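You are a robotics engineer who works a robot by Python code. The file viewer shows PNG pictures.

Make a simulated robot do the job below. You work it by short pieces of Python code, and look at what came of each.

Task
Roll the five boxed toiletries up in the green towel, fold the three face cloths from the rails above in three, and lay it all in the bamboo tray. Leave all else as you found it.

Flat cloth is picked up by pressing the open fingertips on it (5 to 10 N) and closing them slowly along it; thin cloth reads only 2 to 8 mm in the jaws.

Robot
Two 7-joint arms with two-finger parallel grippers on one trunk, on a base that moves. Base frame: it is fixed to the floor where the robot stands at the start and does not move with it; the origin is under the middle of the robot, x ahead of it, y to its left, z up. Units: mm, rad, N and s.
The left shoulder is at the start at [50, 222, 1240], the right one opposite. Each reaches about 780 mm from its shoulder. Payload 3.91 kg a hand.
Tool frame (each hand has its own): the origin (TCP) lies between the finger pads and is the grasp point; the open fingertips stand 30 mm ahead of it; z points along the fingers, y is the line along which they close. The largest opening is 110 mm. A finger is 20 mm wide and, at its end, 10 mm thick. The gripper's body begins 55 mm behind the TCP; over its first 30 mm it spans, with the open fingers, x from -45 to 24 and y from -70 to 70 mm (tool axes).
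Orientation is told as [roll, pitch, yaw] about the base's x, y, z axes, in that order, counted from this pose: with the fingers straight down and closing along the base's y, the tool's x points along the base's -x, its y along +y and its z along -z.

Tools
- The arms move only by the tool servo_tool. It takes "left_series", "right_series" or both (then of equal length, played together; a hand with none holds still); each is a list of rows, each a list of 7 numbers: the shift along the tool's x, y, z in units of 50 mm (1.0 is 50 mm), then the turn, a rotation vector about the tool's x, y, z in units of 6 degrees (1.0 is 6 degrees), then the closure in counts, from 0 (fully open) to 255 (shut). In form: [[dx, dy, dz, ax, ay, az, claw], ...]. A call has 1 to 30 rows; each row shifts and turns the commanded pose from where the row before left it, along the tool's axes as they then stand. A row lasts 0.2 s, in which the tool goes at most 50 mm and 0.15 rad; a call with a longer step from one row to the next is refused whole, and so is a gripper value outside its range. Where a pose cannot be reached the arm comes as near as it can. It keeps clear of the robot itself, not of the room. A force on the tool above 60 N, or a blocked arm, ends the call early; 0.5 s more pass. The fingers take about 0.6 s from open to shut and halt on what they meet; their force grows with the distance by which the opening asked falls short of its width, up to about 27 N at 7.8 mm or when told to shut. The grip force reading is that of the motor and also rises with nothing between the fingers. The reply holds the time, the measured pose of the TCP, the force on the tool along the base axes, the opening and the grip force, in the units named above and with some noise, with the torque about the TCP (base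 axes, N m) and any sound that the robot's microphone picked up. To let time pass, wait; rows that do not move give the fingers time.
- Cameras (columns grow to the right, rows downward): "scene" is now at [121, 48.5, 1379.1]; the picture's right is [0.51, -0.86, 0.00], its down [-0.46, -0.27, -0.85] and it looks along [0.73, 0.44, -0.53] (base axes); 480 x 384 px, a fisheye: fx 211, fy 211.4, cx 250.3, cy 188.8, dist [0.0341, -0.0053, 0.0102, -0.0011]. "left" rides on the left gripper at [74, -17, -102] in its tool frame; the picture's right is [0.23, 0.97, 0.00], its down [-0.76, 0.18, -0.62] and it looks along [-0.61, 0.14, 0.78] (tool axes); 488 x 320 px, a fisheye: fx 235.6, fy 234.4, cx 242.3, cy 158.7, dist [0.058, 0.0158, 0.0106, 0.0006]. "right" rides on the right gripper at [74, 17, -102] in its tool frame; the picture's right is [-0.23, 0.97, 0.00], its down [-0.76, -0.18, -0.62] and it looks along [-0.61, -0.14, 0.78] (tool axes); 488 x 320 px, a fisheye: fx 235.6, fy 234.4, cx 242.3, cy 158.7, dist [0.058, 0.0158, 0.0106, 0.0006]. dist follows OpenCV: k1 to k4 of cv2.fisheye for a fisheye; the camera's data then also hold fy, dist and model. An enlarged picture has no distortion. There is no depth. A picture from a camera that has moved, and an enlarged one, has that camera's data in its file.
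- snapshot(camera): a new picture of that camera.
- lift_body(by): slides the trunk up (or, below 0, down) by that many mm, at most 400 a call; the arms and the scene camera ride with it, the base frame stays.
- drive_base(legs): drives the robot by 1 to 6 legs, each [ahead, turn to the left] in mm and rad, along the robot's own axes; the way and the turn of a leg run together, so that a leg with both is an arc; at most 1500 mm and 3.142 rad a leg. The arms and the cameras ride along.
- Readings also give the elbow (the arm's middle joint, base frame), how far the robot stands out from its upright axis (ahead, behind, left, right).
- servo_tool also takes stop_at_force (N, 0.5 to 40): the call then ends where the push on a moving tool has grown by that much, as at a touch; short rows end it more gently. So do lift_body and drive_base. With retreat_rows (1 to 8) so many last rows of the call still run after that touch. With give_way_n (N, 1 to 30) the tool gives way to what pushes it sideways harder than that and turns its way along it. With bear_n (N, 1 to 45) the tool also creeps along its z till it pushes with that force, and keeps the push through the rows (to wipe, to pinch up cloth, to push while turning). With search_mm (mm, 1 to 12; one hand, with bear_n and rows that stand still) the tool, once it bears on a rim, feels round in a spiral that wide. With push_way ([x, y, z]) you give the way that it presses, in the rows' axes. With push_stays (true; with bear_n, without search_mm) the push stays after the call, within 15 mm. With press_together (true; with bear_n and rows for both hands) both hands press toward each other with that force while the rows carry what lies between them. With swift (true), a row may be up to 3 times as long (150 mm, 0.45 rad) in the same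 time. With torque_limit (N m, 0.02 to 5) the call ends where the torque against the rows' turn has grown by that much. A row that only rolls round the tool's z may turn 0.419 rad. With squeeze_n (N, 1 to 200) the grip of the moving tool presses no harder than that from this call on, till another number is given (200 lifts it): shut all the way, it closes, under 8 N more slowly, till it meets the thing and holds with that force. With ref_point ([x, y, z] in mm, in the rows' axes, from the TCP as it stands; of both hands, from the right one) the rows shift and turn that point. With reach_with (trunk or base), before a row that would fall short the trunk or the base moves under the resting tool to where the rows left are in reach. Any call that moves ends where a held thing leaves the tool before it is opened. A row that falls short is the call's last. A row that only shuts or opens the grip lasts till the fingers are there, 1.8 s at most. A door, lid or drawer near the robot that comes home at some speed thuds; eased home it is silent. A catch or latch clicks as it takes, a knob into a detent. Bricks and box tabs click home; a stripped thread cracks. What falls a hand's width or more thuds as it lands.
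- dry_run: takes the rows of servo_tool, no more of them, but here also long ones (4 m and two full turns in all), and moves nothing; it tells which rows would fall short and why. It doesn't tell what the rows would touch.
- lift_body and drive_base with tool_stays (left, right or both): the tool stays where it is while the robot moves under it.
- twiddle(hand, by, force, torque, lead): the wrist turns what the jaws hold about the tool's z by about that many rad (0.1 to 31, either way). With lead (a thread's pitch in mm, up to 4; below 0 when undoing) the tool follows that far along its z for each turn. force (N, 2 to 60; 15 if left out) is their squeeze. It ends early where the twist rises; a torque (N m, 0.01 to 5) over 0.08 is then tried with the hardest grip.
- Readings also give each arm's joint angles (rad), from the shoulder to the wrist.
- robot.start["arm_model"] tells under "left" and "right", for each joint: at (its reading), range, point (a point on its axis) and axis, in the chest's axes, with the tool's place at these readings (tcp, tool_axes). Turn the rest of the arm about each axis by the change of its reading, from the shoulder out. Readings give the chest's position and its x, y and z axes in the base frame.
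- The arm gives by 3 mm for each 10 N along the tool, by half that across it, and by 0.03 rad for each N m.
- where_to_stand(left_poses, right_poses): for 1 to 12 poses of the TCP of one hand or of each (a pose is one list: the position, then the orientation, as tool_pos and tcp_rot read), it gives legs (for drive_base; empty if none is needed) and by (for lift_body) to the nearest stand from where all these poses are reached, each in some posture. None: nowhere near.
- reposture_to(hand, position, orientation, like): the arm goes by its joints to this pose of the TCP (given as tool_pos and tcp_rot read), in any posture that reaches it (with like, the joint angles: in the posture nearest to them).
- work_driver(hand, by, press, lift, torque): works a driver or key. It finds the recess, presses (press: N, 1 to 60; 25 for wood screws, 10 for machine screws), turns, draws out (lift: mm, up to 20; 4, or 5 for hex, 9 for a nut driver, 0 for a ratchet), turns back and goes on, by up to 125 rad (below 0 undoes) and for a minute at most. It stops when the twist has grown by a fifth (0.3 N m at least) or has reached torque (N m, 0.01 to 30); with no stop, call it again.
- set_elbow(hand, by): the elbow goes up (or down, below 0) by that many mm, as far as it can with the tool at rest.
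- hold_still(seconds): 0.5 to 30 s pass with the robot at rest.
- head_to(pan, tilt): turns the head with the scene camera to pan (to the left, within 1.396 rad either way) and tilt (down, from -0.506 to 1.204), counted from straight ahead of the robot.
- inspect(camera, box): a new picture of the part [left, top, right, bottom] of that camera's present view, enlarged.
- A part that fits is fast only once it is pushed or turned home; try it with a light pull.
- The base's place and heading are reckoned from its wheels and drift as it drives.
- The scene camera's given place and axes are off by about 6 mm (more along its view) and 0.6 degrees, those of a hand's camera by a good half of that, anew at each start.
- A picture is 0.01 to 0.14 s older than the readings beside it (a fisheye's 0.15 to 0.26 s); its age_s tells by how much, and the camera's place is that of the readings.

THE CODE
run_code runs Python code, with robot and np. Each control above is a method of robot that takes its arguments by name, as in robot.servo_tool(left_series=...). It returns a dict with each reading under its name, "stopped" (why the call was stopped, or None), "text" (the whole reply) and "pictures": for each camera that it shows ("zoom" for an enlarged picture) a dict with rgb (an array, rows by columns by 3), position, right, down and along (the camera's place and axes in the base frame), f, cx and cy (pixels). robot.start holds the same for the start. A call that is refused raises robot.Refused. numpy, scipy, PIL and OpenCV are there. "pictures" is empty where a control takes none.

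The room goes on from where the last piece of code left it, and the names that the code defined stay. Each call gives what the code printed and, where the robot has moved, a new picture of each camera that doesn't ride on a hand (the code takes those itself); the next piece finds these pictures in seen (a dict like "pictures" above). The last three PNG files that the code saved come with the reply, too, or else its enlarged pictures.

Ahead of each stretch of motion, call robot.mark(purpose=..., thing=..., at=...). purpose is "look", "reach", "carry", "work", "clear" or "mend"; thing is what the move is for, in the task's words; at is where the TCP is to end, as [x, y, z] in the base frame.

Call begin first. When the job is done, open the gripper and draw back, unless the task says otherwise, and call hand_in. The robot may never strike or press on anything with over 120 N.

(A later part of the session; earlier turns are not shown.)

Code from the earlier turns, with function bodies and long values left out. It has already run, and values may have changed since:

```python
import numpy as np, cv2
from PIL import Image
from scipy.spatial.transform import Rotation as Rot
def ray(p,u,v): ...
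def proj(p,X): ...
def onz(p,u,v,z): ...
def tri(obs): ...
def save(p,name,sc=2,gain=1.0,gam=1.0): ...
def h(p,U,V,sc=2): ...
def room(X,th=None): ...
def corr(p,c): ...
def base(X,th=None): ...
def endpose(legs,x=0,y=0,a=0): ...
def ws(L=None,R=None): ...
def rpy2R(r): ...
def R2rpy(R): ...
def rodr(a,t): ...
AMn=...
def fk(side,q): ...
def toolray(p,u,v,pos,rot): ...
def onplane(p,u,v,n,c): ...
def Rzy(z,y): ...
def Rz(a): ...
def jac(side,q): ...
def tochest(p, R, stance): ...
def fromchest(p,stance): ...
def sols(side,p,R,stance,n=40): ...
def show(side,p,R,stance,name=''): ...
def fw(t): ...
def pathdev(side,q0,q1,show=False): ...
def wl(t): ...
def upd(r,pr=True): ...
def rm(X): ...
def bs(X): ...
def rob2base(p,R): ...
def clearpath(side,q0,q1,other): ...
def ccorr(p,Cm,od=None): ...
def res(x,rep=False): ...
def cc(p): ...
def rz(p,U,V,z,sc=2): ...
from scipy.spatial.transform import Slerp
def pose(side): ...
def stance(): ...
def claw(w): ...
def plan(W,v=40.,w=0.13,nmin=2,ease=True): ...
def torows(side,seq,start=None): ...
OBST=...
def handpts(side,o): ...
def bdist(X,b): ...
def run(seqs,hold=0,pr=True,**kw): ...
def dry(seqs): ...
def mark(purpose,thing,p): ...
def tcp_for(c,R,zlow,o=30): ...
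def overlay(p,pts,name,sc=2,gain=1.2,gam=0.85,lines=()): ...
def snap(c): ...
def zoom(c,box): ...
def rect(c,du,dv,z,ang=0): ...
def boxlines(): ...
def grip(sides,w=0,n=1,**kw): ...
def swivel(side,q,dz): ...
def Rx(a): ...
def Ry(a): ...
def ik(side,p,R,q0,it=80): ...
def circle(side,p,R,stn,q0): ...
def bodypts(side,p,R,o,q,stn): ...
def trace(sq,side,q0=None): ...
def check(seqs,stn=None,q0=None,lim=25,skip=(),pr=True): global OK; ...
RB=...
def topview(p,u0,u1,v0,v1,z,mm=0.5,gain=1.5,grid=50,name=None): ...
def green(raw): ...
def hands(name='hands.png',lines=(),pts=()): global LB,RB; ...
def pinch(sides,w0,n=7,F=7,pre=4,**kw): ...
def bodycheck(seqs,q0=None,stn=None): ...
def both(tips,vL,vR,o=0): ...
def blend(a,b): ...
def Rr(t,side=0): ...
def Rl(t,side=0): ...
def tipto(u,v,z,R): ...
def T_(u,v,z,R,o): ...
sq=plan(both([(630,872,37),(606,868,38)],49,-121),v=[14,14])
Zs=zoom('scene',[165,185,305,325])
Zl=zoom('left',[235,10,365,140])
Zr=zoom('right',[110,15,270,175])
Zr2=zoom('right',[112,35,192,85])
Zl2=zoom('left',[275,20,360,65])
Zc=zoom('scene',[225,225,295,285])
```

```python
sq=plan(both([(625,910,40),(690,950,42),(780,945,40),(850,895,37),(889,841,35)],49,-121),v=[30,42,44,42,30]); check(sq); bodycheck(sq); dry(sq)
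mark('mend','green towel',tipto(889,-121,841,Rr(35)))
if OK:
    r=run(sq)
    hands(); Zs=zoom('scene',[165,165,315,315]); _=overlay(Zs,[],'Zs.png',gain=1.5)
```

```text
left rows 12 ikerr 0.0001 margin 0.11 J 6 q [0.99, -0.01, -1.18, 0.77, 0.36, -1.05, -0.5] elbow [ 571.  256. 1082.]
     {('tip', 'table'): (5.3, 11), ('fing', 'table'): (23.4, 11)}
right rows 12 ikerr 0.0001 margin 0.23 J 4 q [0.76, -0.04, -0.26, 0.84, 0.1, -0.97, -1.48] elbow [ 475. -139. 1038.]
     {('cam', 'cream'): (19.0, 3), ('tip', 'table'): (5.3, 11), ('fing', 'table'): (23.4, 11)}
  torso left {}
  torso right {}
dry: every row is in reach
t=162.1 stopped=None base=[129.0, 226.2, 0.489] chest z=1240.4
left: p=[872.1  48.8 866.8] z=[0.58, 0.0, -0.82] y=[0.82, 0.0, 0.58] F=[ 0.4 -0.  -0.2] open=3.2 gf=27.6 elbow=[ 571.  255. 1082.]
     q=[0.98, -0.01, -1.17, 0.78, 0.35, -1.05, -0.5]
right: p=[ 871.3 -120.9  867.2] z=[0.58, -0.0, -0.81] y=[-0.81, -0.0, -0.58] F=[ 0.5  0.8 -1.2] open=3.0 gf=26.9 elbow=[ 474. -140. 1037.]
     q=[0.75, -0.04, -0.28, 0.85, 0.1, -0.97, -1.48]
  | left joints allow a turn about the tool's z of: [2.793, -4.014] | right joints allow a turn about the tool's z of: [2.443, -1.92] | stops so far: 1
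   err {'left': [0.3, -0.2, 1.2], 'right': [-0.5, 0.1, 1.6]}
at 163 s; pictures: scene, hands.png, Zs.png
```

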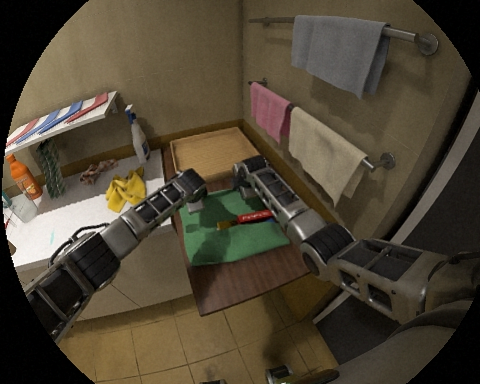

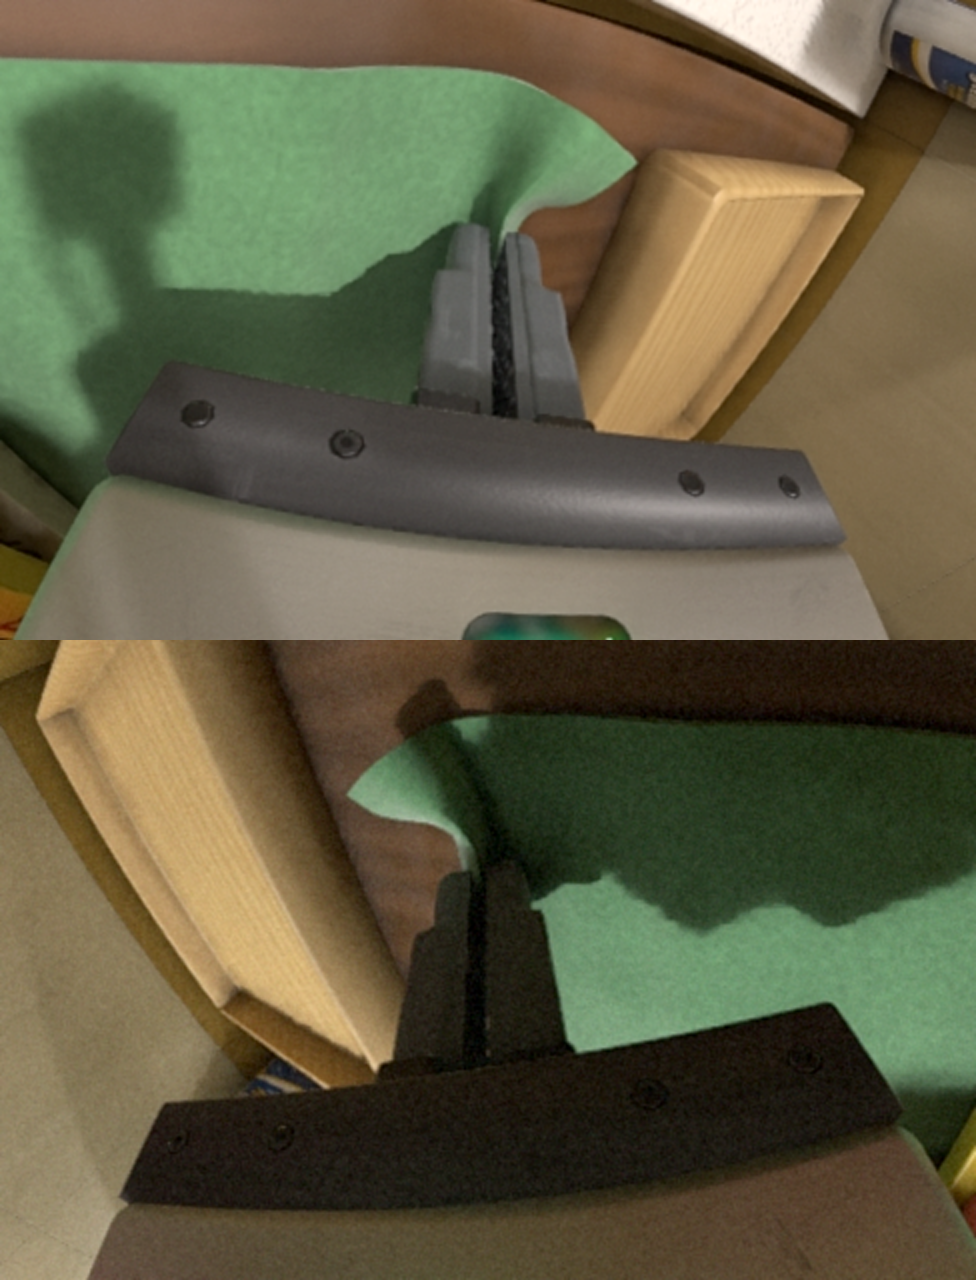

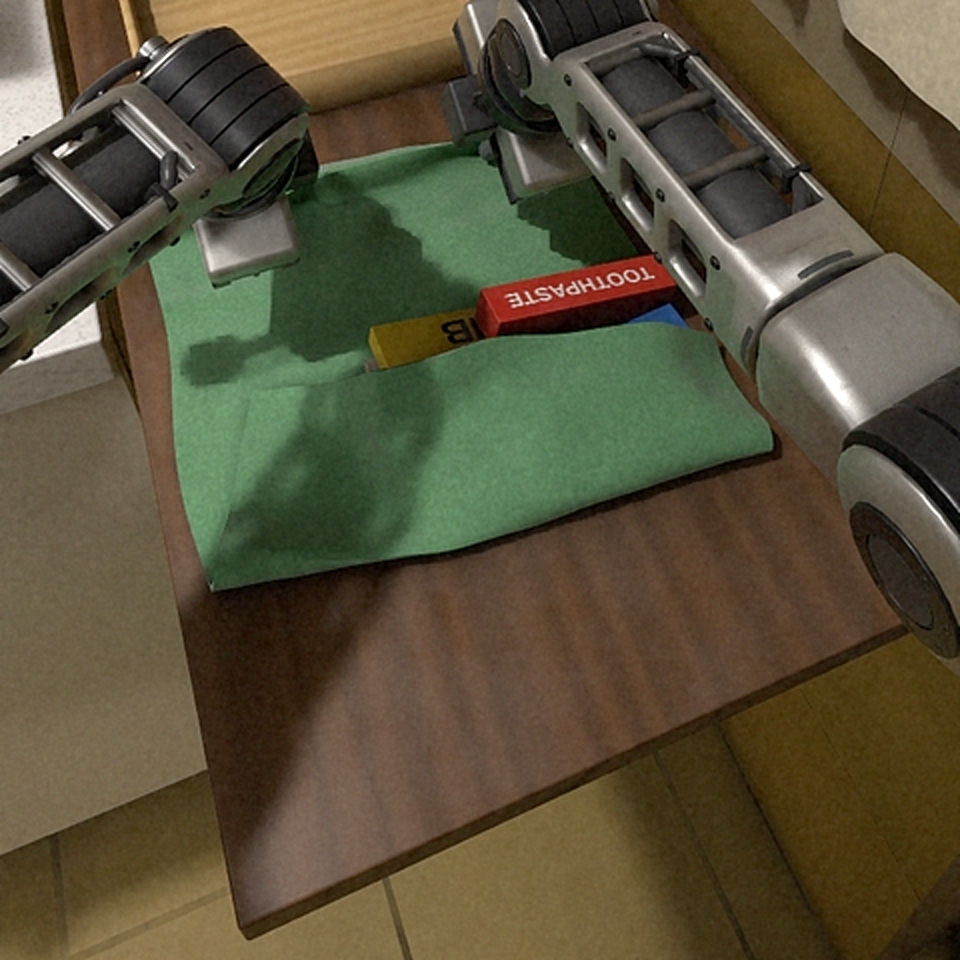

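```python
import inspect as _i
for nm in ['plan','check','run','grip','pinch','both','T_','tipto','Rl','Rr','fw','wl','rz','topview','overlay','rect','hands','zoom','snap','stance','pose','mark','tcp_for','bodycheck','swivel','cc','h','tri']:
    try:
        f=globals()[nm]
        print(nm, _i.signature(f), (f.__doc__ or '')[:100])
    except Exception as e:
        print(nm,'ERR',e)
print(OBST)
print(stance())
print(pose('left'),pose('right'))
Zs=zoom('scene',[165,165,315,315])
hands()
```

```text
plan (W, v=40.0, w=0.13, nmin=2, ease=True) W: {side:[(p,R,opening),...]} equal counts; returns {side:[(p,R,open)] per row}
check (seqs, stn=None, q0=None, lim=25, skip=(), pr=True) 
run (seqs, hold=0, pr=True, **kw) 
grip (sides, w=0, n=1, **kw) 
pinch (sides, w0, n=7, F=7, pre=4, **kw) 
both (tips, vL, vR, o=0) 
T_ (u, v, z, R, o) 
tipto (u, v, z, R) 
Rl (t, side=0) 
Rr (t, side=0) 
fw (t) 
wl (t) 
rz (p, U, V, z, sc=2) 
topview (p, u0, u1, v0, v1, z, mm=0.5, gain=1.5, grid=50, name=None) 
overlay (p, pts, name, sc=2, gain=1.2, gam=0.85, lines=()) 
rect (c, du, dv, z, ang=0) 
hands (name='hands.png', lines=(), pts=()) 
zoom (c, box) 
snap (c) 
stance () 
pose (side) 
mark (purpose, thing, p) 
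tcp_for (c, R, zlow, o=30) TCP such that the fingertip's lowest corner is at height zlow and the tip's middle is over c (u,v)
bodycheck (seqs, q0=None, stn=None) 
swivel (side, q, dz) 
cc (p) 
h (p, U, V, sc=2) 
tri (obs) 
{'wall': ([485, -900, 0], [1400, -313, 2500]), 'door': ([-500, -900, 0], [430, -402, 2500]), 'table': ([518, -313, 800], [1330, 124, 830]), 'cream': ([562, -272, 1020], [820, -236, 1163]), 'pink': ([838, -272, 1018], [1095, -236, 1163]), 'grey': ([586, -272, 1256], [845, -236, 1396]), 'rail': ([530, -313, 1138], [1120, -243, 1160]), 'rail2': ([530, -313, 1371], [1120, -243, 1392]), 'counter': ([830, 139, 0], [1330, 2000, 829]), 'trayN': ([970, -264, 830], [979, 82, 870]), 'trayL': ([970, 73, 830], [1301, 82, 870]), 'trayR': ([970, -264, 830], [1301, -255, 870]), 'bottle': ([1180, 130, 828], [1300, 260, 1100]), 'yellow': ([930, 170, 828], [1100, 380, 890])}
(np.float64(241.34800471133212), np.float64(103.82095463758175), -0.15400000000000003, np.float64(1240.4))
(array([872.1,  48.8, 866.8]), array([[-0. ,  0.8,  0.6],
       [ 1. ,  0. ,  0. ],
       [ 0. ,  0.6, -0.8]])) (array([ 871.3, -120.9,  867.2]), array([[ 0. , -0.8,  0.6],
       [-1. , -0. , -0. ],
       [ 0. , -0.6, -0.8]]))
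at 166 s; pictures: hands.png
```

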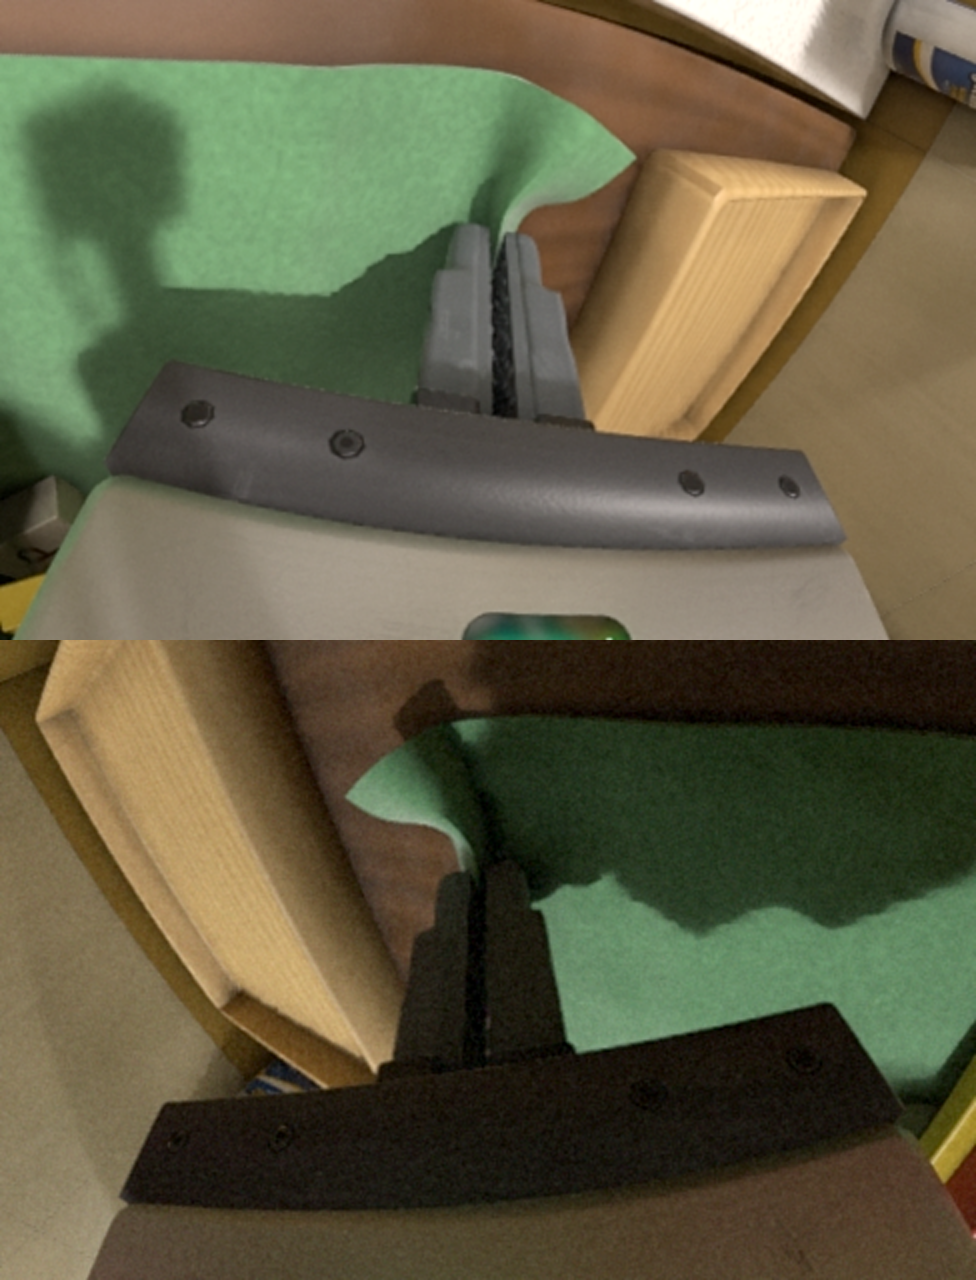

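```python
from PIL import Image
Sc=snap('scene')
overlay(Sc,[],'scene.png')
overlay(Zs,[],'z.png')
topview(Zs,580,940,-220,160,845,name='top.png')
```

```text
at 166 s; pictures: scene.png, z.png, top.png
```

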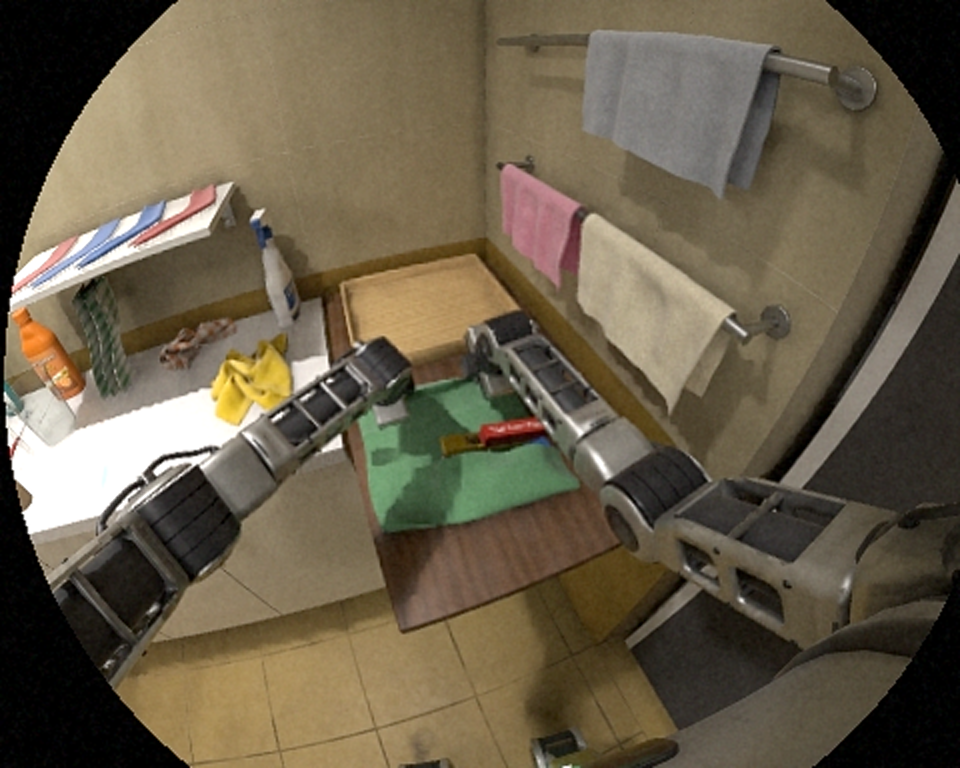

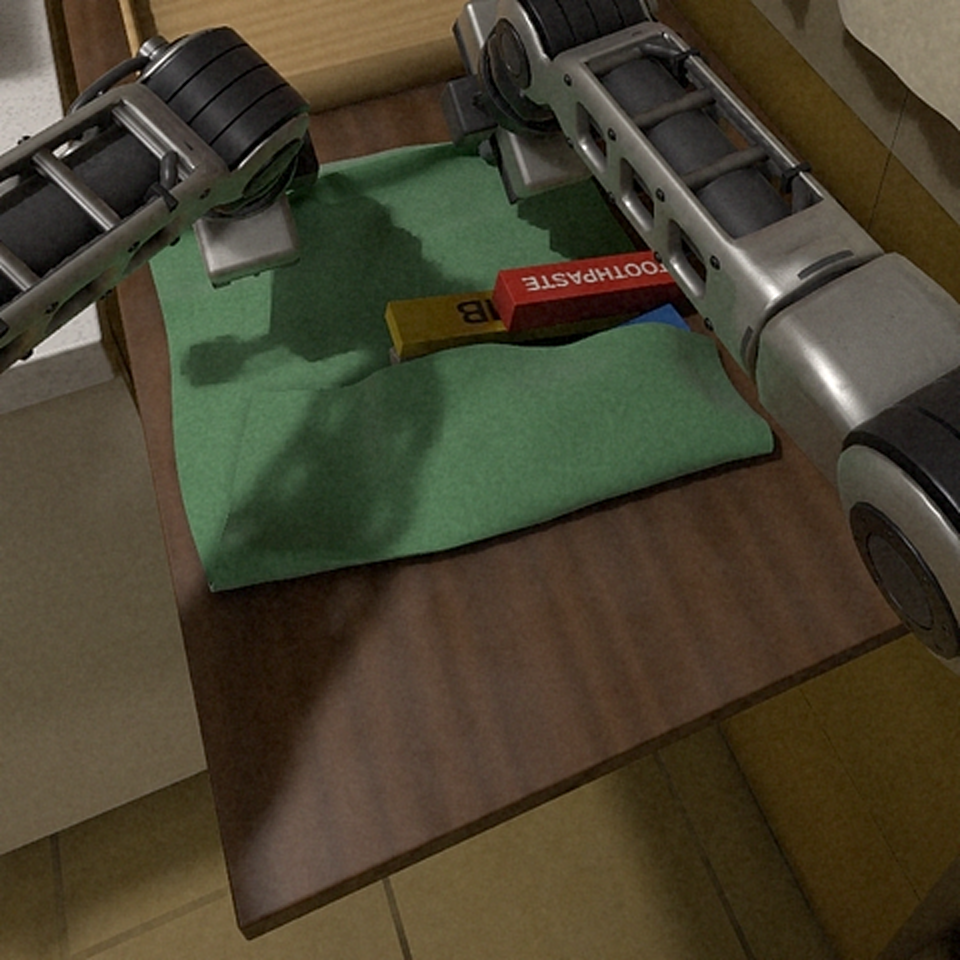

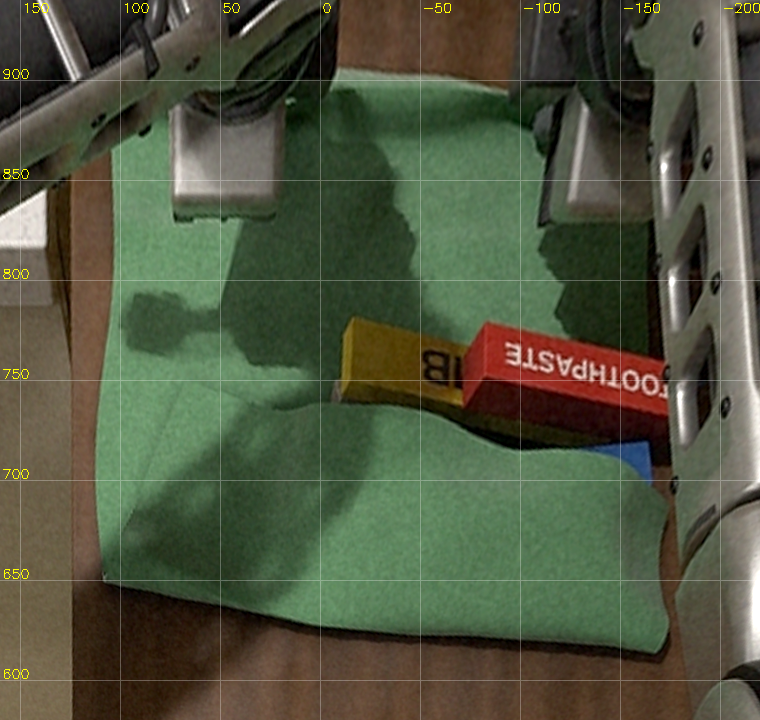

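```python
Z1=zoom('scene',[215,185,295,245])
overlay(Z1,[],'z1.png',gain=1.6)
Z2=zoom('left',[0,200,120,320])
overlay(Z2,[],'z2.png',gain=1.8)
Z3=zoom('right',[368,200,488,320])
overlay(Z3,[],'z3.png',gain=2.2)
```

```text
at 166 s; pictures: z1.png, z2.png, z3.png
```

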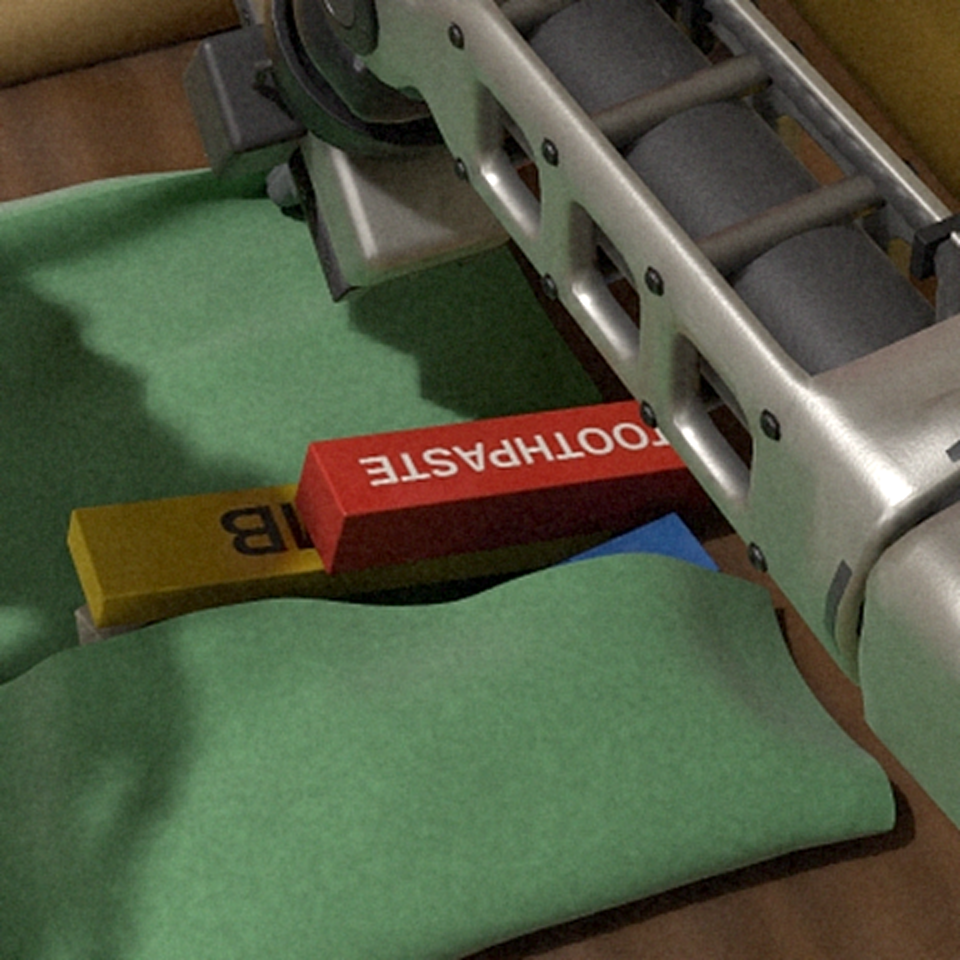

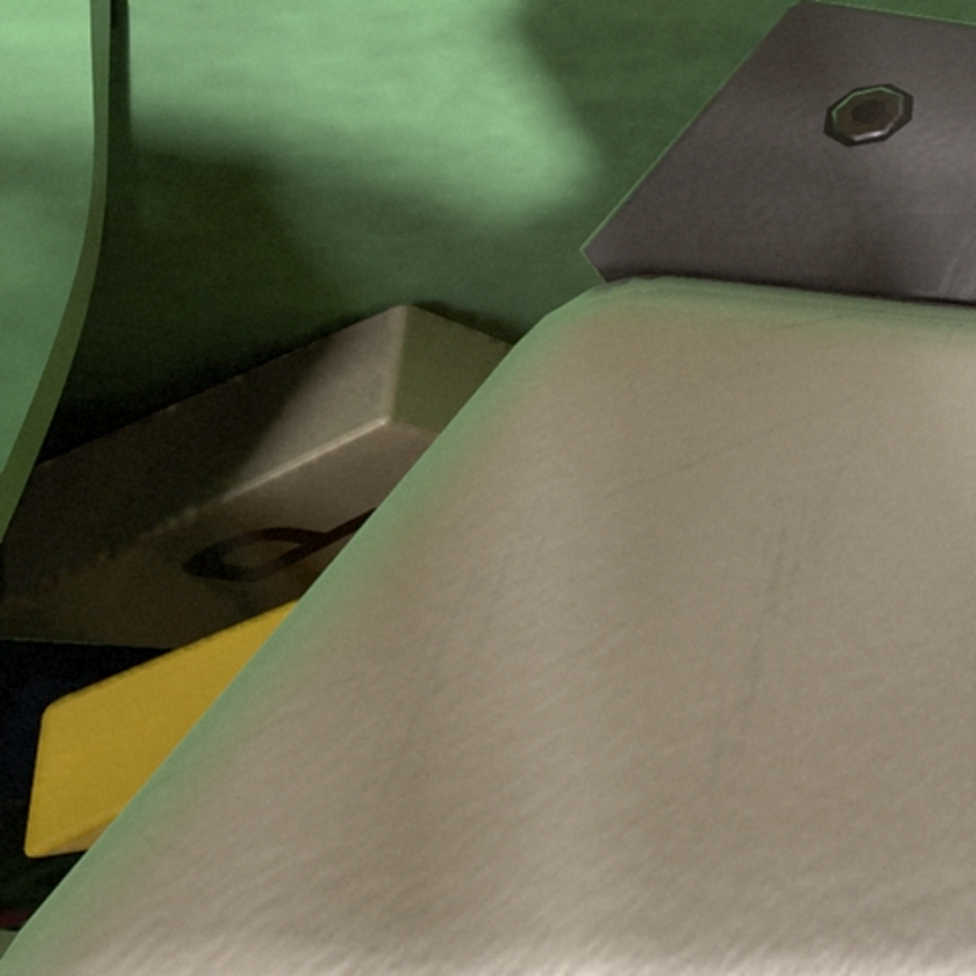

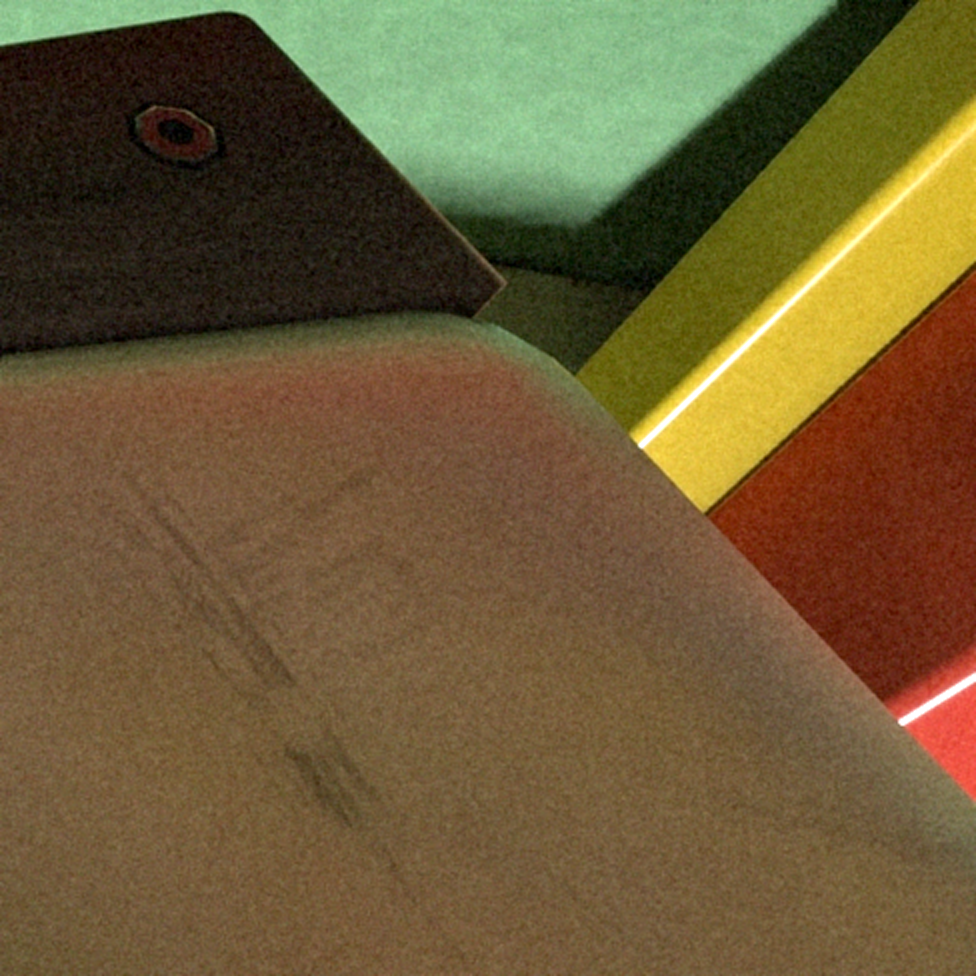

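```python
np.set_printoptions(precision=1,suppress=True)
for nm,pts,z in [('comb',[(72,510),(106,598),(297,485),(325,567)],860),('paste',[(312,443),(347,514),(640,402),(680,465)],878),('brush',[(675,513),(718,570),(560,562)],864),('soap',[(80,610),(97,632)],848),
                 ('flap edge',[(300,598),(430,605),(540,570),(650,553)],866)]:
    print(nm,[rz(Z1,U,V,z) for U,V in pts])
print('soap L',[rz(Z2,U,V,848) for U,V in [(388,420),(150,530),(432,432)]],[rz(Z2,U,V,833) for U,V in [(405,305),(40,465),(510,345)]])
print('comb L',[rz(Z2,U,V,848) for U,V in [(47,708),(290,603)]],[rz(Z2,U,V,860) for U,V in [(28,855)]])
print('cap R',[rz(Z3,U,V,833) for U,V in [(505,268),(635,290)]])
print('comb R',[rz(Z3,U,V,860) for U,V in [(640,445),(970,120)]],[rz(Z3,U,V,848) for U,V in [(583,372),(915,3)]])
print('paste R',[rz(Z3,U,V,860) for U,V in [(710,512),(972,268)]],[rz(Z3,U,V,878) for U,V in [(903,722),(972,678)]])
print('fold',[rz(Zs,U,V,840) for U,V in [(212,585),(450,545),(772,450)]])
print('flap corners',rz(Zs,252,392,837),rz(Zs,712,338,856))
import inspect
```

```text
comb [array([768.9, -13.6, 860. ]), array([738.7, -13.2, 860. ]), array([754.4, -70.2, 860. ]), array([726.7, -67.3, 860. ])]
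paste [array([751.8, -73.8, 878. ]), array([726.8, -73.6, 878. ]), array([ 732.1, -157.7,  878. ]), array([ 709.1, -157.5,  878. ])]
brush [array([ 705.4, -155.4,  864. ]), array([ 685., -157.,  864.]), array([ 702.5, -121.4,  864. ])]
soap [array([746.7,  -7.8, 848. ]), array([738.4,  -9.8, 848. ])]
flap edge [array([715.7, -56.5, 866. ]), array([701.4, -85.4, 866. ]), array([ 700.8, -115. ,  866. ]), array([ 695. , -142.8,  866. ])]
soap L [array([744. , -10.8, 848. ]), array([725.7, -15. , 848. ]), array([745.6, -16.2, 848. ])] [array([744.2, -10.4, 833. ]), array([714.4, -18.1, 833. ]), array([748.7, -25.6, 833. ])]
comb L [array([707.8, -41.4, 848. ]), array([725.6, -40.8, 848. ])] [array([706.4, -47.6, 860. ])]
cap R [array([750.9, -68.6, 833. ]), array([741.6, -71.7, 833. ])]
comb R [array([747.9, -81.9, 860. ]), array([ 751.7, -129.7,  860. ])] [array([747.6, -73.7, 848. ]), array([ 751.2, -129.4,  848. ])]
paste R [array([741.2, -75.3, 860. ]), array([ 745.6, -116.4,  860. ])] [array([738.5, -85.7, 878. ]), array([740. , -95.3, 878. ])]
fold [array([655. , 107.9, 840. ]), array([631.1,  -0.9, 840. ]), array([ 616.6, -170.5,  840. ])]
flap corners [756.6  68.  837. ] [ 681.3 -169.1  856. ]
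at 166 s; pictures: none, as the robot has not moved
```

```python
def ray(p,U,V):
    a=rz(p,U,V,800); b=rz(p,U,V,900); d=a-b; return b,d/np.linalg.norm(d)
def plane(p,A,B):
    o,d1=ray(p,*A); o2,d2=ray(p,*B); n=np.cross(d1,d2); return o,n/np.linalg.norm(n)
def hit(p,U,V,pl):
    o,d=ray(p,U,V); t=(pl[0]-o)@pl[1]/(d@pl[1]); return o+t*d
pl=plane(Z3,(640,445),(970,120)); print('comb far top edge',hit(Z1,72,510,pl),hit(Z1,297,485,pl))
pl=plane(Z3,(903,722),(972,678)); print('paste far top edge',hit(Z1,312,443,pl),hit(Z1,640,402,pl))
Z4=zoom('right',[408,160,488,320]); overlay(Z4,[],'z3.png',gain=2.2)
Z5=zoom('left',[0,100,100,320]); overlay(Z5,[],'z2.png',gain=1.8)
print(np.array(Z4['rgb']).shape)
```

```text
Traceback (most recent call last):
  File "code99", line 3, in ray
    a=rz(p,U,V,800); b=rz(p,U,V,900); d=a-b; return b,d/np.linalg.norm(d)
  File "code25", line 4, in rz
    def rz(p,U,V,z,sc=2): return rm(onz(*h(cc(p),U,V,sc),z))
                                           ~~^^^
  File "code25", line 3, in cc
    def cc(p): return ccorr(p,CM,OD)
                      ~~~~~^^^^^^^^^
  File "code24", line 43, in ccorr
    c=Cm[CI[p['cam']]]; B=np.stack([p['right'],p['down'],p['along']],1)
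                          ~~~~~~~~^^^^^^^^^^^^^^^^^^^^^^^^^^^^^^^^^^^^^
RecursionError: maximum recursion depth exceeded
at 166 s; pictures: none, as the robot has not moved
```

```python
import linecache
exec(''.join(linecache.cache['code2'][2][2:16]))
def rray(p,U,V):
    a=rz(p,U,V,800); b=rz(p,U,V,900); d=a-b; return b,d/np.linalg.norm(d)
def plane(p,A,B):
    o,d1=rray(p,*A); o2,d2=rray(p,*B); n=np.cross(d1,d2); return o,n/np.linalg.norm(n)
def hit(p,U,V,pl):
    o,d=rray(p,U,V); t=(pl[0]-o)@pl[1]/(d@pl[1]); return o+t*d
pl=plane(Z3,(640,445),(970,120)); print('comb far top edge',hit(Z1,72,510,pl),hit(Z1,297,485,pl))
pl=plane(Z3,(903,722),(972,678)); print('paste far top edge',hit(Z1,312,443,pl),hit(Z1,640,402,pl))
Z4=zoom('right',[368,120,488,320]); overlay(Z4,[],'z3.png',gain=2.2)
Z5=zoom('left',[0,100,120,320]); overlay(Z5,[],'z2.png',gain=1.8)
print(np.array(Z4['rgb']).shape)
```

```text
comb far top edge [752.8 -10.5 879.7] [749.9 -68.7 865.7]
paste far top edge [743.6 -71.  888. ] [ 741.4 -163.2  865.9]
(488, 488, 3)
at 166 s; pictures: z3.png, z2.png
```

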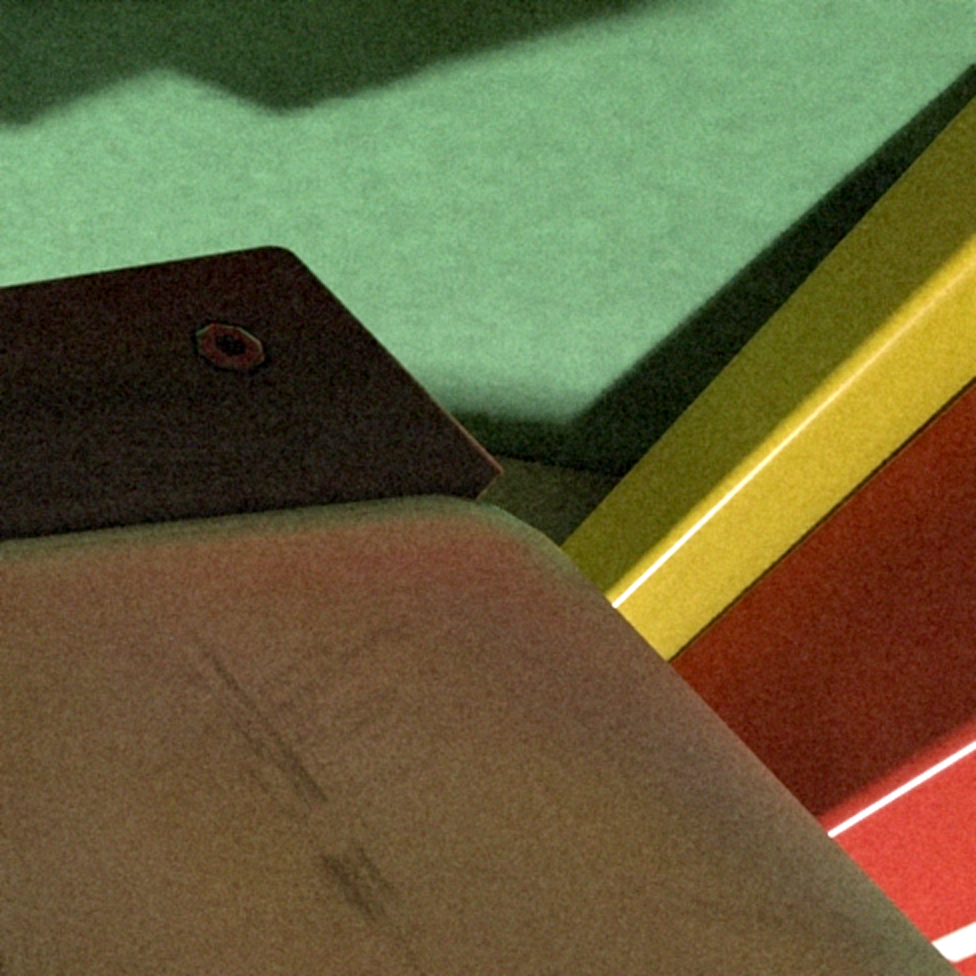

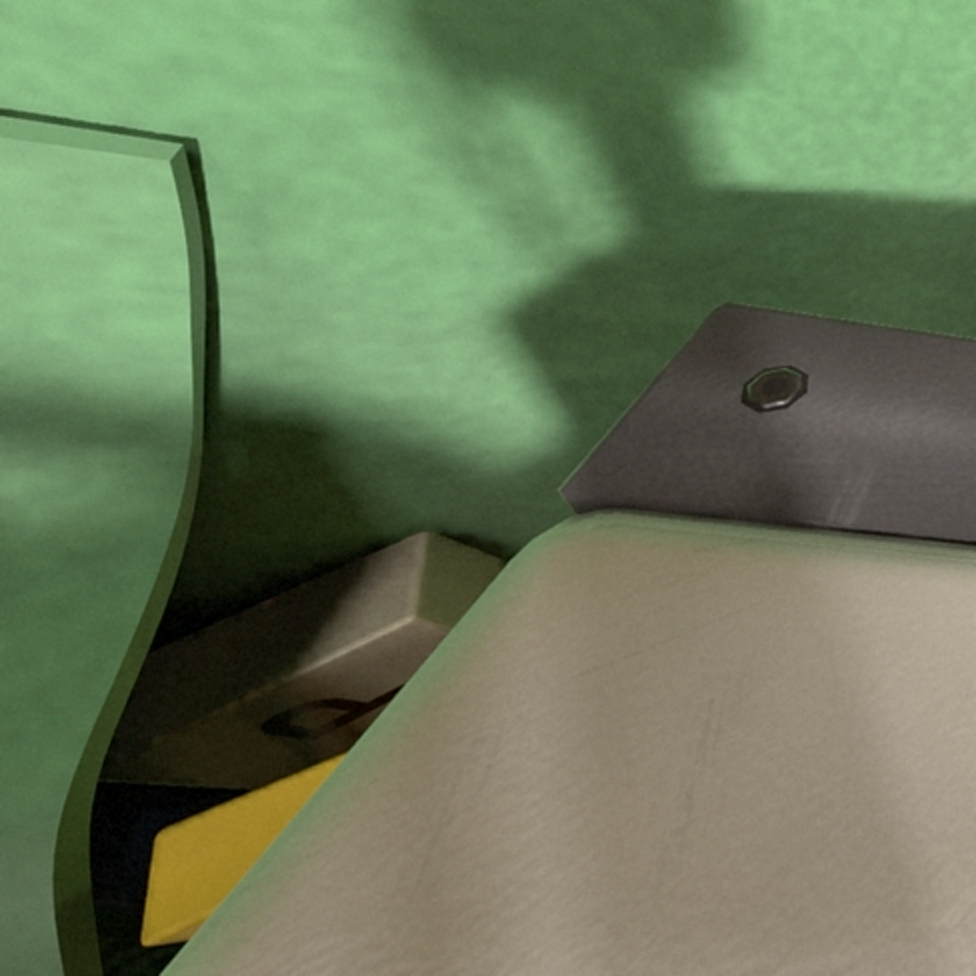

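```python
np.set_printoptions(precision=2,suppress=True)
W={'left':[T_(891,49,848,Rl(35),20),T_(893,49,856,Rl(35),40),T_(870,55,915,Rl(25),44),T_(690,50,950,Rl(0),48)],
   'right':[T_(891,-121,848,Rr(35),20),T_(893,-121,856,Rr(35),40),T_(870,-120,915,Rr(28),42),T_(681,-110,935,Rr(0),42)]}
sq=plan(W,v=[4,6,35,45]); q1=check(sq); bodycheck(sq)
st2=(290.7,96.1,-0.154,1240.4)
for side,pts in {'right':[T_(730,-118,865,Rr(0),42),T_(730,-160,930,Rr(0),42),T_(801,-30,846,Rr(0,-13.5),42),T_(801,-30,846,Rr(0,13.5),42)],'left':[T_(737,-30,860,Rl(0),42),T_(771,20,838,Rl(0),42),T_(700,-80,840,Rl(0),42),T_(640,-80,940,Rl(0),42),T_(575,-80,840,Rl(0),42)]}.items():
    q=q1[side]
    for p in pts:
        q=check({side:[p]},stn=st2,q0={side:q})[side]
print(Rr(0,13.5)[:,2])
```

```text
left rows 11 ikerr 0.0001 margin 0.1 J 6 q [0.99, 0.15, -1.01, 1.49, 0.92, -1.91, -0.35] elbow [ 580.  303. 1086.]
     {('tip', 'table'): (6.2, 0), ('fing', 'table'): (24.3, 0)}
right rows 11 ikerr 0.0001 margin 0.1 J 6 q [0.86, 0.44, -0.84, 1.62, 0.92, -1.91, -0.9] elbow [ 455. -269. 1071.]
     {('tip', 'table'): (6.4, 1), ('fing', 'table'): (24.5, 1), ('cam', 'cream'): (20.1, 5), ('fore', 'cream'): (4.6, 10), ('fore', 'rail'): (6.5, 10), ('elbow', 'wall'): (-3.5, 10), ('fore', 'wall'): (24.0, 10)}
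  torso left {}
  torso right {}
right rows 1 ikerr 0.0 margin 0.27 J 6 q [0.77, 0.43, -0.9, 1.52, 0.84, -1.74, -0.95] elbow [ 488. -272. 1050.]
     {('fore', 'wall'): (20.2, 0), ('fore', 'cream'): (-26.4, 0), ('elbow', 'wall'): (-15.5, 0), ('elbow', 'cream'): (17.0, 0)}
right rows 1 ikerr 0.0 margin 0.14 J 6 q [0.85, 0.53, -0.81, 1.61, 0.94, -1.87, -0.99] elbow [ 489. -300. 1076.]
     {('cam', 'cream'): (-20.0, 0), ('stalk', 'cream'): (14.0, 0), ('fore', 'wall'): (-11.0, 0), ('fore', 'cream'): (-36.0, 0), ('fore', 'rail'): (-13.7, 0), ('elbow', 'wall'): (-44.0, 0), ('elbow', 'cream'): (21.5, 0), ('elbow', 'rail'): (17.7, 0)}
right rows 1 ikerr 0.0 margin 0.34 J 6 q [0.99, -0.05, -1.1, 0.86, 0.64, -1.67, -0.94] elbow [ 562. -138. 1087.]
     {('tip', 'table'): (13.7, 0)}
right rows 1 ikerr 0.0 margin 0.49 J 6 q [0.88, 0.14, -0.85, 1.03, 0.91, -1.52, -1.12] elbow [ 536. -195. 1061.]
     {('tip', 'table'): (13.7, 0), ('fore', 'cream'): (11.7, 0), ('elbow', 'cream'): (-8.3, 0)}
left rows 1 ikerr 0.0 margin 0.32 J 2 q [0.94, -0.08, -1.14, 1.09, 0.8, -1.64, -0.41] elbow [ 608.  228. 1073.]
     {}
left rows 1 ikerr 0.0 margin 0.43 J 6 q [0.93, 0.03, -1.12, 1.08, 0.82, -1.58, -0.53] elbow [ 614.  262. 1069.]
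     {('tip', 'table'): (8.0, 0)}
left rows 1 ikerr 0.0 margin 0.16 J 2 q [0.91, -0.24, -1.19, 0.96, 0.75, -1.58, -0.35] elbow [ 588.  186. 1072.]
     {('tip', 'table'): (10.0, 0)}
left rows 1 ikerr 0.0 margin 0.1 J 6 q [0.94, -0.21, -1.14, 1.38, 0.81, -1.91, -0.1] elbow [ 597.  194. 1078.]
     {}
left rows 1 ikerr 0.0 margin 0.22 J 2 q [0.73, -0.18, -1.33, 1.41, 0.68, -1.74, -0.02] elbow [ 558.  206. 1028.]
     {('tip', 'table'): (10.0, 0)}
[ 0.    0.23 -0.97]
at 166 s; pictures: none, as the robot has not moved
```

```python
for tgt in [(640,-165,935,45),(600,-170,935,50),(560,-170,940,55),(560,-190,940,55)]:
    W={'left':[T_(891,49,848,Rl(35),20),T_(893,49,856,Rl(35),40),T_(870,50,915,Rl(25),44),T_(790,20,930,Rl(10),48),T_(737,-35,915,Rl(0,-13),48)],
       'right':[T_(891,-121,848,Rr(35),20),T_(893,-121,856,Rr(35),40),T_(870,-122,915,Rr(38),42),T_(720,-145,935,Rr(42),42),T_(*tgt[:3],Rr(tgt[3]),42)]}
    sq=plan(W,v=[4,6,35,45,45]); print(tgt); q1=check(sq); bodycheck(sq)
for side,pts in {'left':[T_(737,-40,860,Rl(0,-13),42),T_(800,22,836,Rl(0),42),T_(800,-20,836,Rl(0),42),T_(700,-80,840,Rl(0),42),T_(640,-80,930,Rl(0),42),T_(575,-80,840,Rl(0),42)]}.items():
    q=q1[side]
    for p in pts:
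        q=check({side:[p]},q0={side:q})[side]
print(AMn['left']['rng'])
```

```text
(640, -165, 935, 45)
left rows 13 ikerr 0.0001 margin 0.35 J 2 q [0.98, -0.06, -0.91, 1.08, 0.83, -1.59, -0.57] elbow [ 569.  245. 1085.]
     {('tip', 'table'): (6.2, 0), ('fing', 'table'): (24.3, 0)}
right rows 13 ikerr 0.0001 margin 0.21 J 4 q [-0.11, 0.26, -0.11, 2.3, 0.19, -1.36, -1.44] elbow [ 233. -196.  952.]
     {('tip', 'table'): (6.4, 1), ('fing', 'table'): (24.5, 1), ('cam', 'cream'): (-15.3, 10), ('stalk', 'cream'): (18.7, 10)}
  torso left {}
  torso right {}
(600, -170, 935, 50)
left rows 14 ikerr 0.0001 margin 0.35 J 2 q [0.98, -0.06, -0.91, 1.08, 0.83, -1.59, -0.57] elbow [ 569.  245. 1085.]
     {('tip', 'table'): (6.2, 0), ('fing', 'table'): (24.4, 0)}
right rows 14 ikerr 0.0001 margin 0.09 J 4 q [-0.35, 0.3, -0.04, 2.42, 0.19, -1.16, -1.45] elbow [ 166. -198.  966.]
     {('tip', 'table'): (6.4, 1), ('fing', 'table'): (24.5, 1), ('cam', 'cream'): (-12.6, 10), ('stalk', 'cream'): (21.3, 10)}
  torso left {}
  torso right {}
(560, -170, 940, 55)
left rows 15 ikerr 0.0001 margin 0.35 J 2 q [0.98, -0.06, -0.91, 1.08, 0.83, -1.59, -0.57] elbow [ 569.  245. 1085.]
     {('tip', 'table'): (6.2, 0), ('fing', 'table'): (24.4, 0)}
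right rows 15 ikerr 0.0228 margin 0.01 J 4 q [-0.6, 0.32, 0.02, 2.5, 0.18, -0.93, -1.44] elbow [ 101. -194.  996.]
     {('tip', 'table'): (6.4, 1), ('fing', 'table'): (24.5, 1), ('cam', 'cream'): (-11.3, 10), ('stalk', 'cream'): (22.5, 10)}
  torso left {}
  torso right {}
(560, -190, 940, 55)
left rows 15 ikerr 0.0001 margin 0.35 J 2 q [0.98, -0.06, -0.91, 1.08, 0.83, -1.59, -0.57] elbow [ 569.  245. 1085.]
     {('tip', 'table'): (6.2, 0), ('fing', 'table'): (24.4, 0)}
right rows 15 ikerr 0.0001 margin 0.02 J 4 q [-0.61, 0.35, 0.1, 2.5, 0.28, -0.91, -1.48] elbow [  99. -204. 1000.]
     {('tip', 'table'): (6.4, 1), ('fing', 'table'): (24.5, 1), ('cam', 'cream'): (-14.5, 10), ('stalk', 'cream'): (19.2, 10)}
  torso left {}
  torso right {}
left rows 1 ikerr 0.0 margin 0.31 J 2 q [0.92, -0.09, -0.95, 0.94, 0.8, -1.45, -0.63] elbow [ 558.  236. 1072.]
     {}
left rows 1 ikerr 0.0553 margin 0.1 J 2 q [1.23, -0.3, -1.59, 0.16, 1.43, -1.26, -0.93] elbow [ 568.  170. 1146.]
     {('tip', 'table'): (6.0, 0)}
left rows 1 ikerr 0.4958 margin 0.55 J 2 q [1.26, 0.14, -1.68, 1.19, 1.37, -1.32, -0.33] elbow [ 608.  295. 1148.]
     {('tip', 'table'): (6.0, 0)}
left rows 1 ikerr 0.0005 margin 0.05 J 2 q [1.18, -0.35, -1.58, 0.55, 1.26, -1.33, -0.48] elbow [ 555.  158. 1136.]
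     {('tip', 'table'): (10.0, 0)}
left rows 1 ikerr 0.0 margin 0.23 J 2 q [1.28, -0.17, -1.5, 1.14, 1.27, -1.56, -0.11] elbow [ 589.  204. 1160.]
     {}
left rows 1 ikerr 0.0 margin 0.22 J 2 q [1.11, -0.18, -1.65, 1.23, 1.13, -1.43, 0.04] elbow [ 568.  204. 1109.]
     {('tip', 'table'): (10.0, 0)}
[[-1.15  2.97]
 [-0.4   2.57]
 [-2.57  2.57]
 [ 0.03  2.51]
 [-2.86  2.86]
 [-2.01  2.01]
 [-3.    3.  ]]
at 166 s; pictures: none, as the robot has not moved
```

```python
W={'left':[T_(891,49,848,Rl(35),20),T_(893,49,856,Rl(35),40),T_(875,65,915,Rl(33),40),T_(820,130,940,Rl(30),36),T_(780,190,950,Rl(28),34)],
   'right':[T_(891,-121,848,Rr(35),20),T_(893,-121,856,Rr(35),40),T_(875,-112,910,Rr(33),42),T_(800,-65,925,Rr(15),46),T_(737,-42,905,Rr(0),48)]}
sq=plan(W,v=[4,6,35,45,45]); q1=check(sq); bodycheck(sq)
def seqtest(side,pts,q,stn=None):
    p0=pts[0]; out=[]
    for a,b in zip(pts[:-1],pts[1:]):
        n=max(2,int(np.linalg.norm(a[0]-b[0])/30),int(Rot.from_matrix(a[1]@b[1].T).magnitude()/0.13))
        Ri=Slerp([0,1],Rot.from_matrix([a[1],b[1]]))(np.linspace(0,1,n+1)[1:]).as_matrix()
        s=[(a[0]+(b[0]-a[0])*t,R,b[2]) for t,R in zip(np.linspace(0,1,n+1)[1:],Ri)]
        print(b[0].round(),end=' '); q=check({side:s},stn=stn,q0={side:q},skip=('table',))[side]
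    return q
seqtest('right',[T_(737,-42,905,Rr(0),42),T_(737,-42,860,Rr(0),42),T_(760,-20,890,Rr(0,-13),42),T_(800,10,836,Rr(0,-13.5),42),T_(760,-30,920,Rr(0),42),T_(700,-80,840,Rr(0),42),T_(640,-80,910,Rr(0),42),T_(575,-80,840,Rr(0),42),T_(640,-60,900,Rr(0),42),T_(720,-30,840,Rz(1.3)@Rr(0),42),T_(800,0,850,Rr(0),42)],q1['right'])
```

```text
left rows 11 ikerr 0.0001 margin 0.39 J 2 q [0.87, 0.61, -1.0, 1.84, 0.61, -1.6, -0.48] elbow [ 547.  441. 1085.]
     {('tip', 'table'): (6.2, 0), ('fing', 'table'): (24.3, 0)}
right rows 11 ikerr 0.0001 margin 0.1 J 6 q [0.81, 0.02, -0.6, 1.23, 0.46, -1.91, -1.13] elbow [ 482. -152. 1047.]
     {('tip', 'table'): (6.4, 1), ('fing', 'table'): (24.5, 0)}
  torso left {}
  torso right {}
[737. -42. 890.] right rows 2 ikerr 0.0 margin 0.16 J 6 q [0.76, 0.02, -0.62, 1.15, 0.44, -1.78, -1.15] elbow [ 473. -150. 1036.]
     {}
[760. -13. 919.] right rows 2 ikerr 0.0001 margin 0.18 J 6 q [0.93, -0.14, -0.75, 0.91, 0.31, -1.83, -1.09] elbow [ 506. -106. 1078.]
     {}
[800.  17. 865.] right rows 2 ikerr 2.567 margin 0.01 J 2 q [-1.14, 2.56, 1.18, 0.04, 2.79, -2.0, -2.99] elbow [ 469. -307. 1341.]
     {('fore', 'wall'): (-163.8, 1), ('fore', 'rail2'): (-9.8, 1), ('elbow', 'wall'): (-40.0, 1), ('elbow', 'rail2'): (11.0, 1)}
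[760. -30. 950.] right rows 3 ikerr 2.4609 margin 0.01 J 2 q [-1.14, 2.56, 1.18, 0.04, 2.79, -2.0, -2.99] elbow [ 469. -307. 1341.]
     {('fore', 'wall'): (-163.8, 2), ('fore', 'rail2'): (-10.1, 0), ('elbow', 'wall'): (-40.0, 2), ('elbow', 'rail2'): (10.8, 0)}
[700. -80. 870.] right rows 3 ikerr 2.3411 margin 0.01 J 2 q [-1.14, 2.56, 1.19, 0.04, 2.79, -2.0, -2.99] elbow [ 469. -307. 1341.]
     {('fore', 'wall'): (-163.8, 2), ('fore', 'rail2'): (-10.1, 0), ('elbow', 'wall'): (-40.0, 2), ('elbow', 'rail2'): (10.8, 0)}
[640. -80. 940.] right rows 3 ikerr 2.2969 margin 0.01 J 2 q [-1.14, 2.56, 1.18, 0.04, 2.79, -2.0, -2.99] elbow [ 469. -307. 1341.]
     {('fore', 'wall'): (-163.8, 2), ('fore', 'rail2'): (-10.1, 0), ('elbow', 'wall'): (-40.0, 2), ('elbow', 'rail2'): (10.8, 0)}
[575. -80. 870.] right rows 3 ikerr 2.3996 margin 0.01 J 2 q [-1.14, 2.56, 1.2, 0.04, 2.79, -2.0, -2.99] elbow [ 469. -307. 1341.]
     {('fore', 'wall'): (-163.7, 2), ('fore', 'rail2'): (-10.1, 0), ('elbow', 'wall'): (-39.9, 2), ('elbow', 'rail2'): (10.8, 0)}
[640. -60. 930.] right rows 3 ikerr 2.3533 margin 0.01 J 2 q [-1.14, 2.56, 1.19, 0.04, 2.79, -2.0, -2.99] elbow [ 469. -307. 1341.]
     {('fore', 'wall'): (-163.7, 2), ('fore', 'rail2'): (-10.2, 0), ('elbow', 'wall'): (-39.9, 2), ('elbow', 'rail2'): (10.7, 0)}
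[720. -30. 870.] right rows 10 ikerr 2.2182 margin 0.01 J 2 q [-1.14, 2.56, 1.21, 0.04, 2.76, -2.0, -2.99] elbow [ 469. -307. 1342.]
     {('fore', 'wall'): (-163.8, 2), ('fore', 'rail2'): (-10.1, 0), ('elbow', 'wall'): (-40.0, 8), ('elbow', 'rail2'): (10.8, 0)}
[800.   0. 880.] right rows 10 ikerr 2.4413 margin 0.01 J 2 q [-1.14, 2.56, 1.23, 0.04, 2.77, -2.0, -2.99] elbow [ 469. -307. 1342.]
     {('fore', 'wall'): (-163.8, 1), ('fore', 'rail2'): (-10.1, 8), ('elbow', 'wall'): (-40.0, 4), ('elbow', 'rail2'): (10.8, 8)}
at 166 s; pictures: none, as the robot has not moved
```

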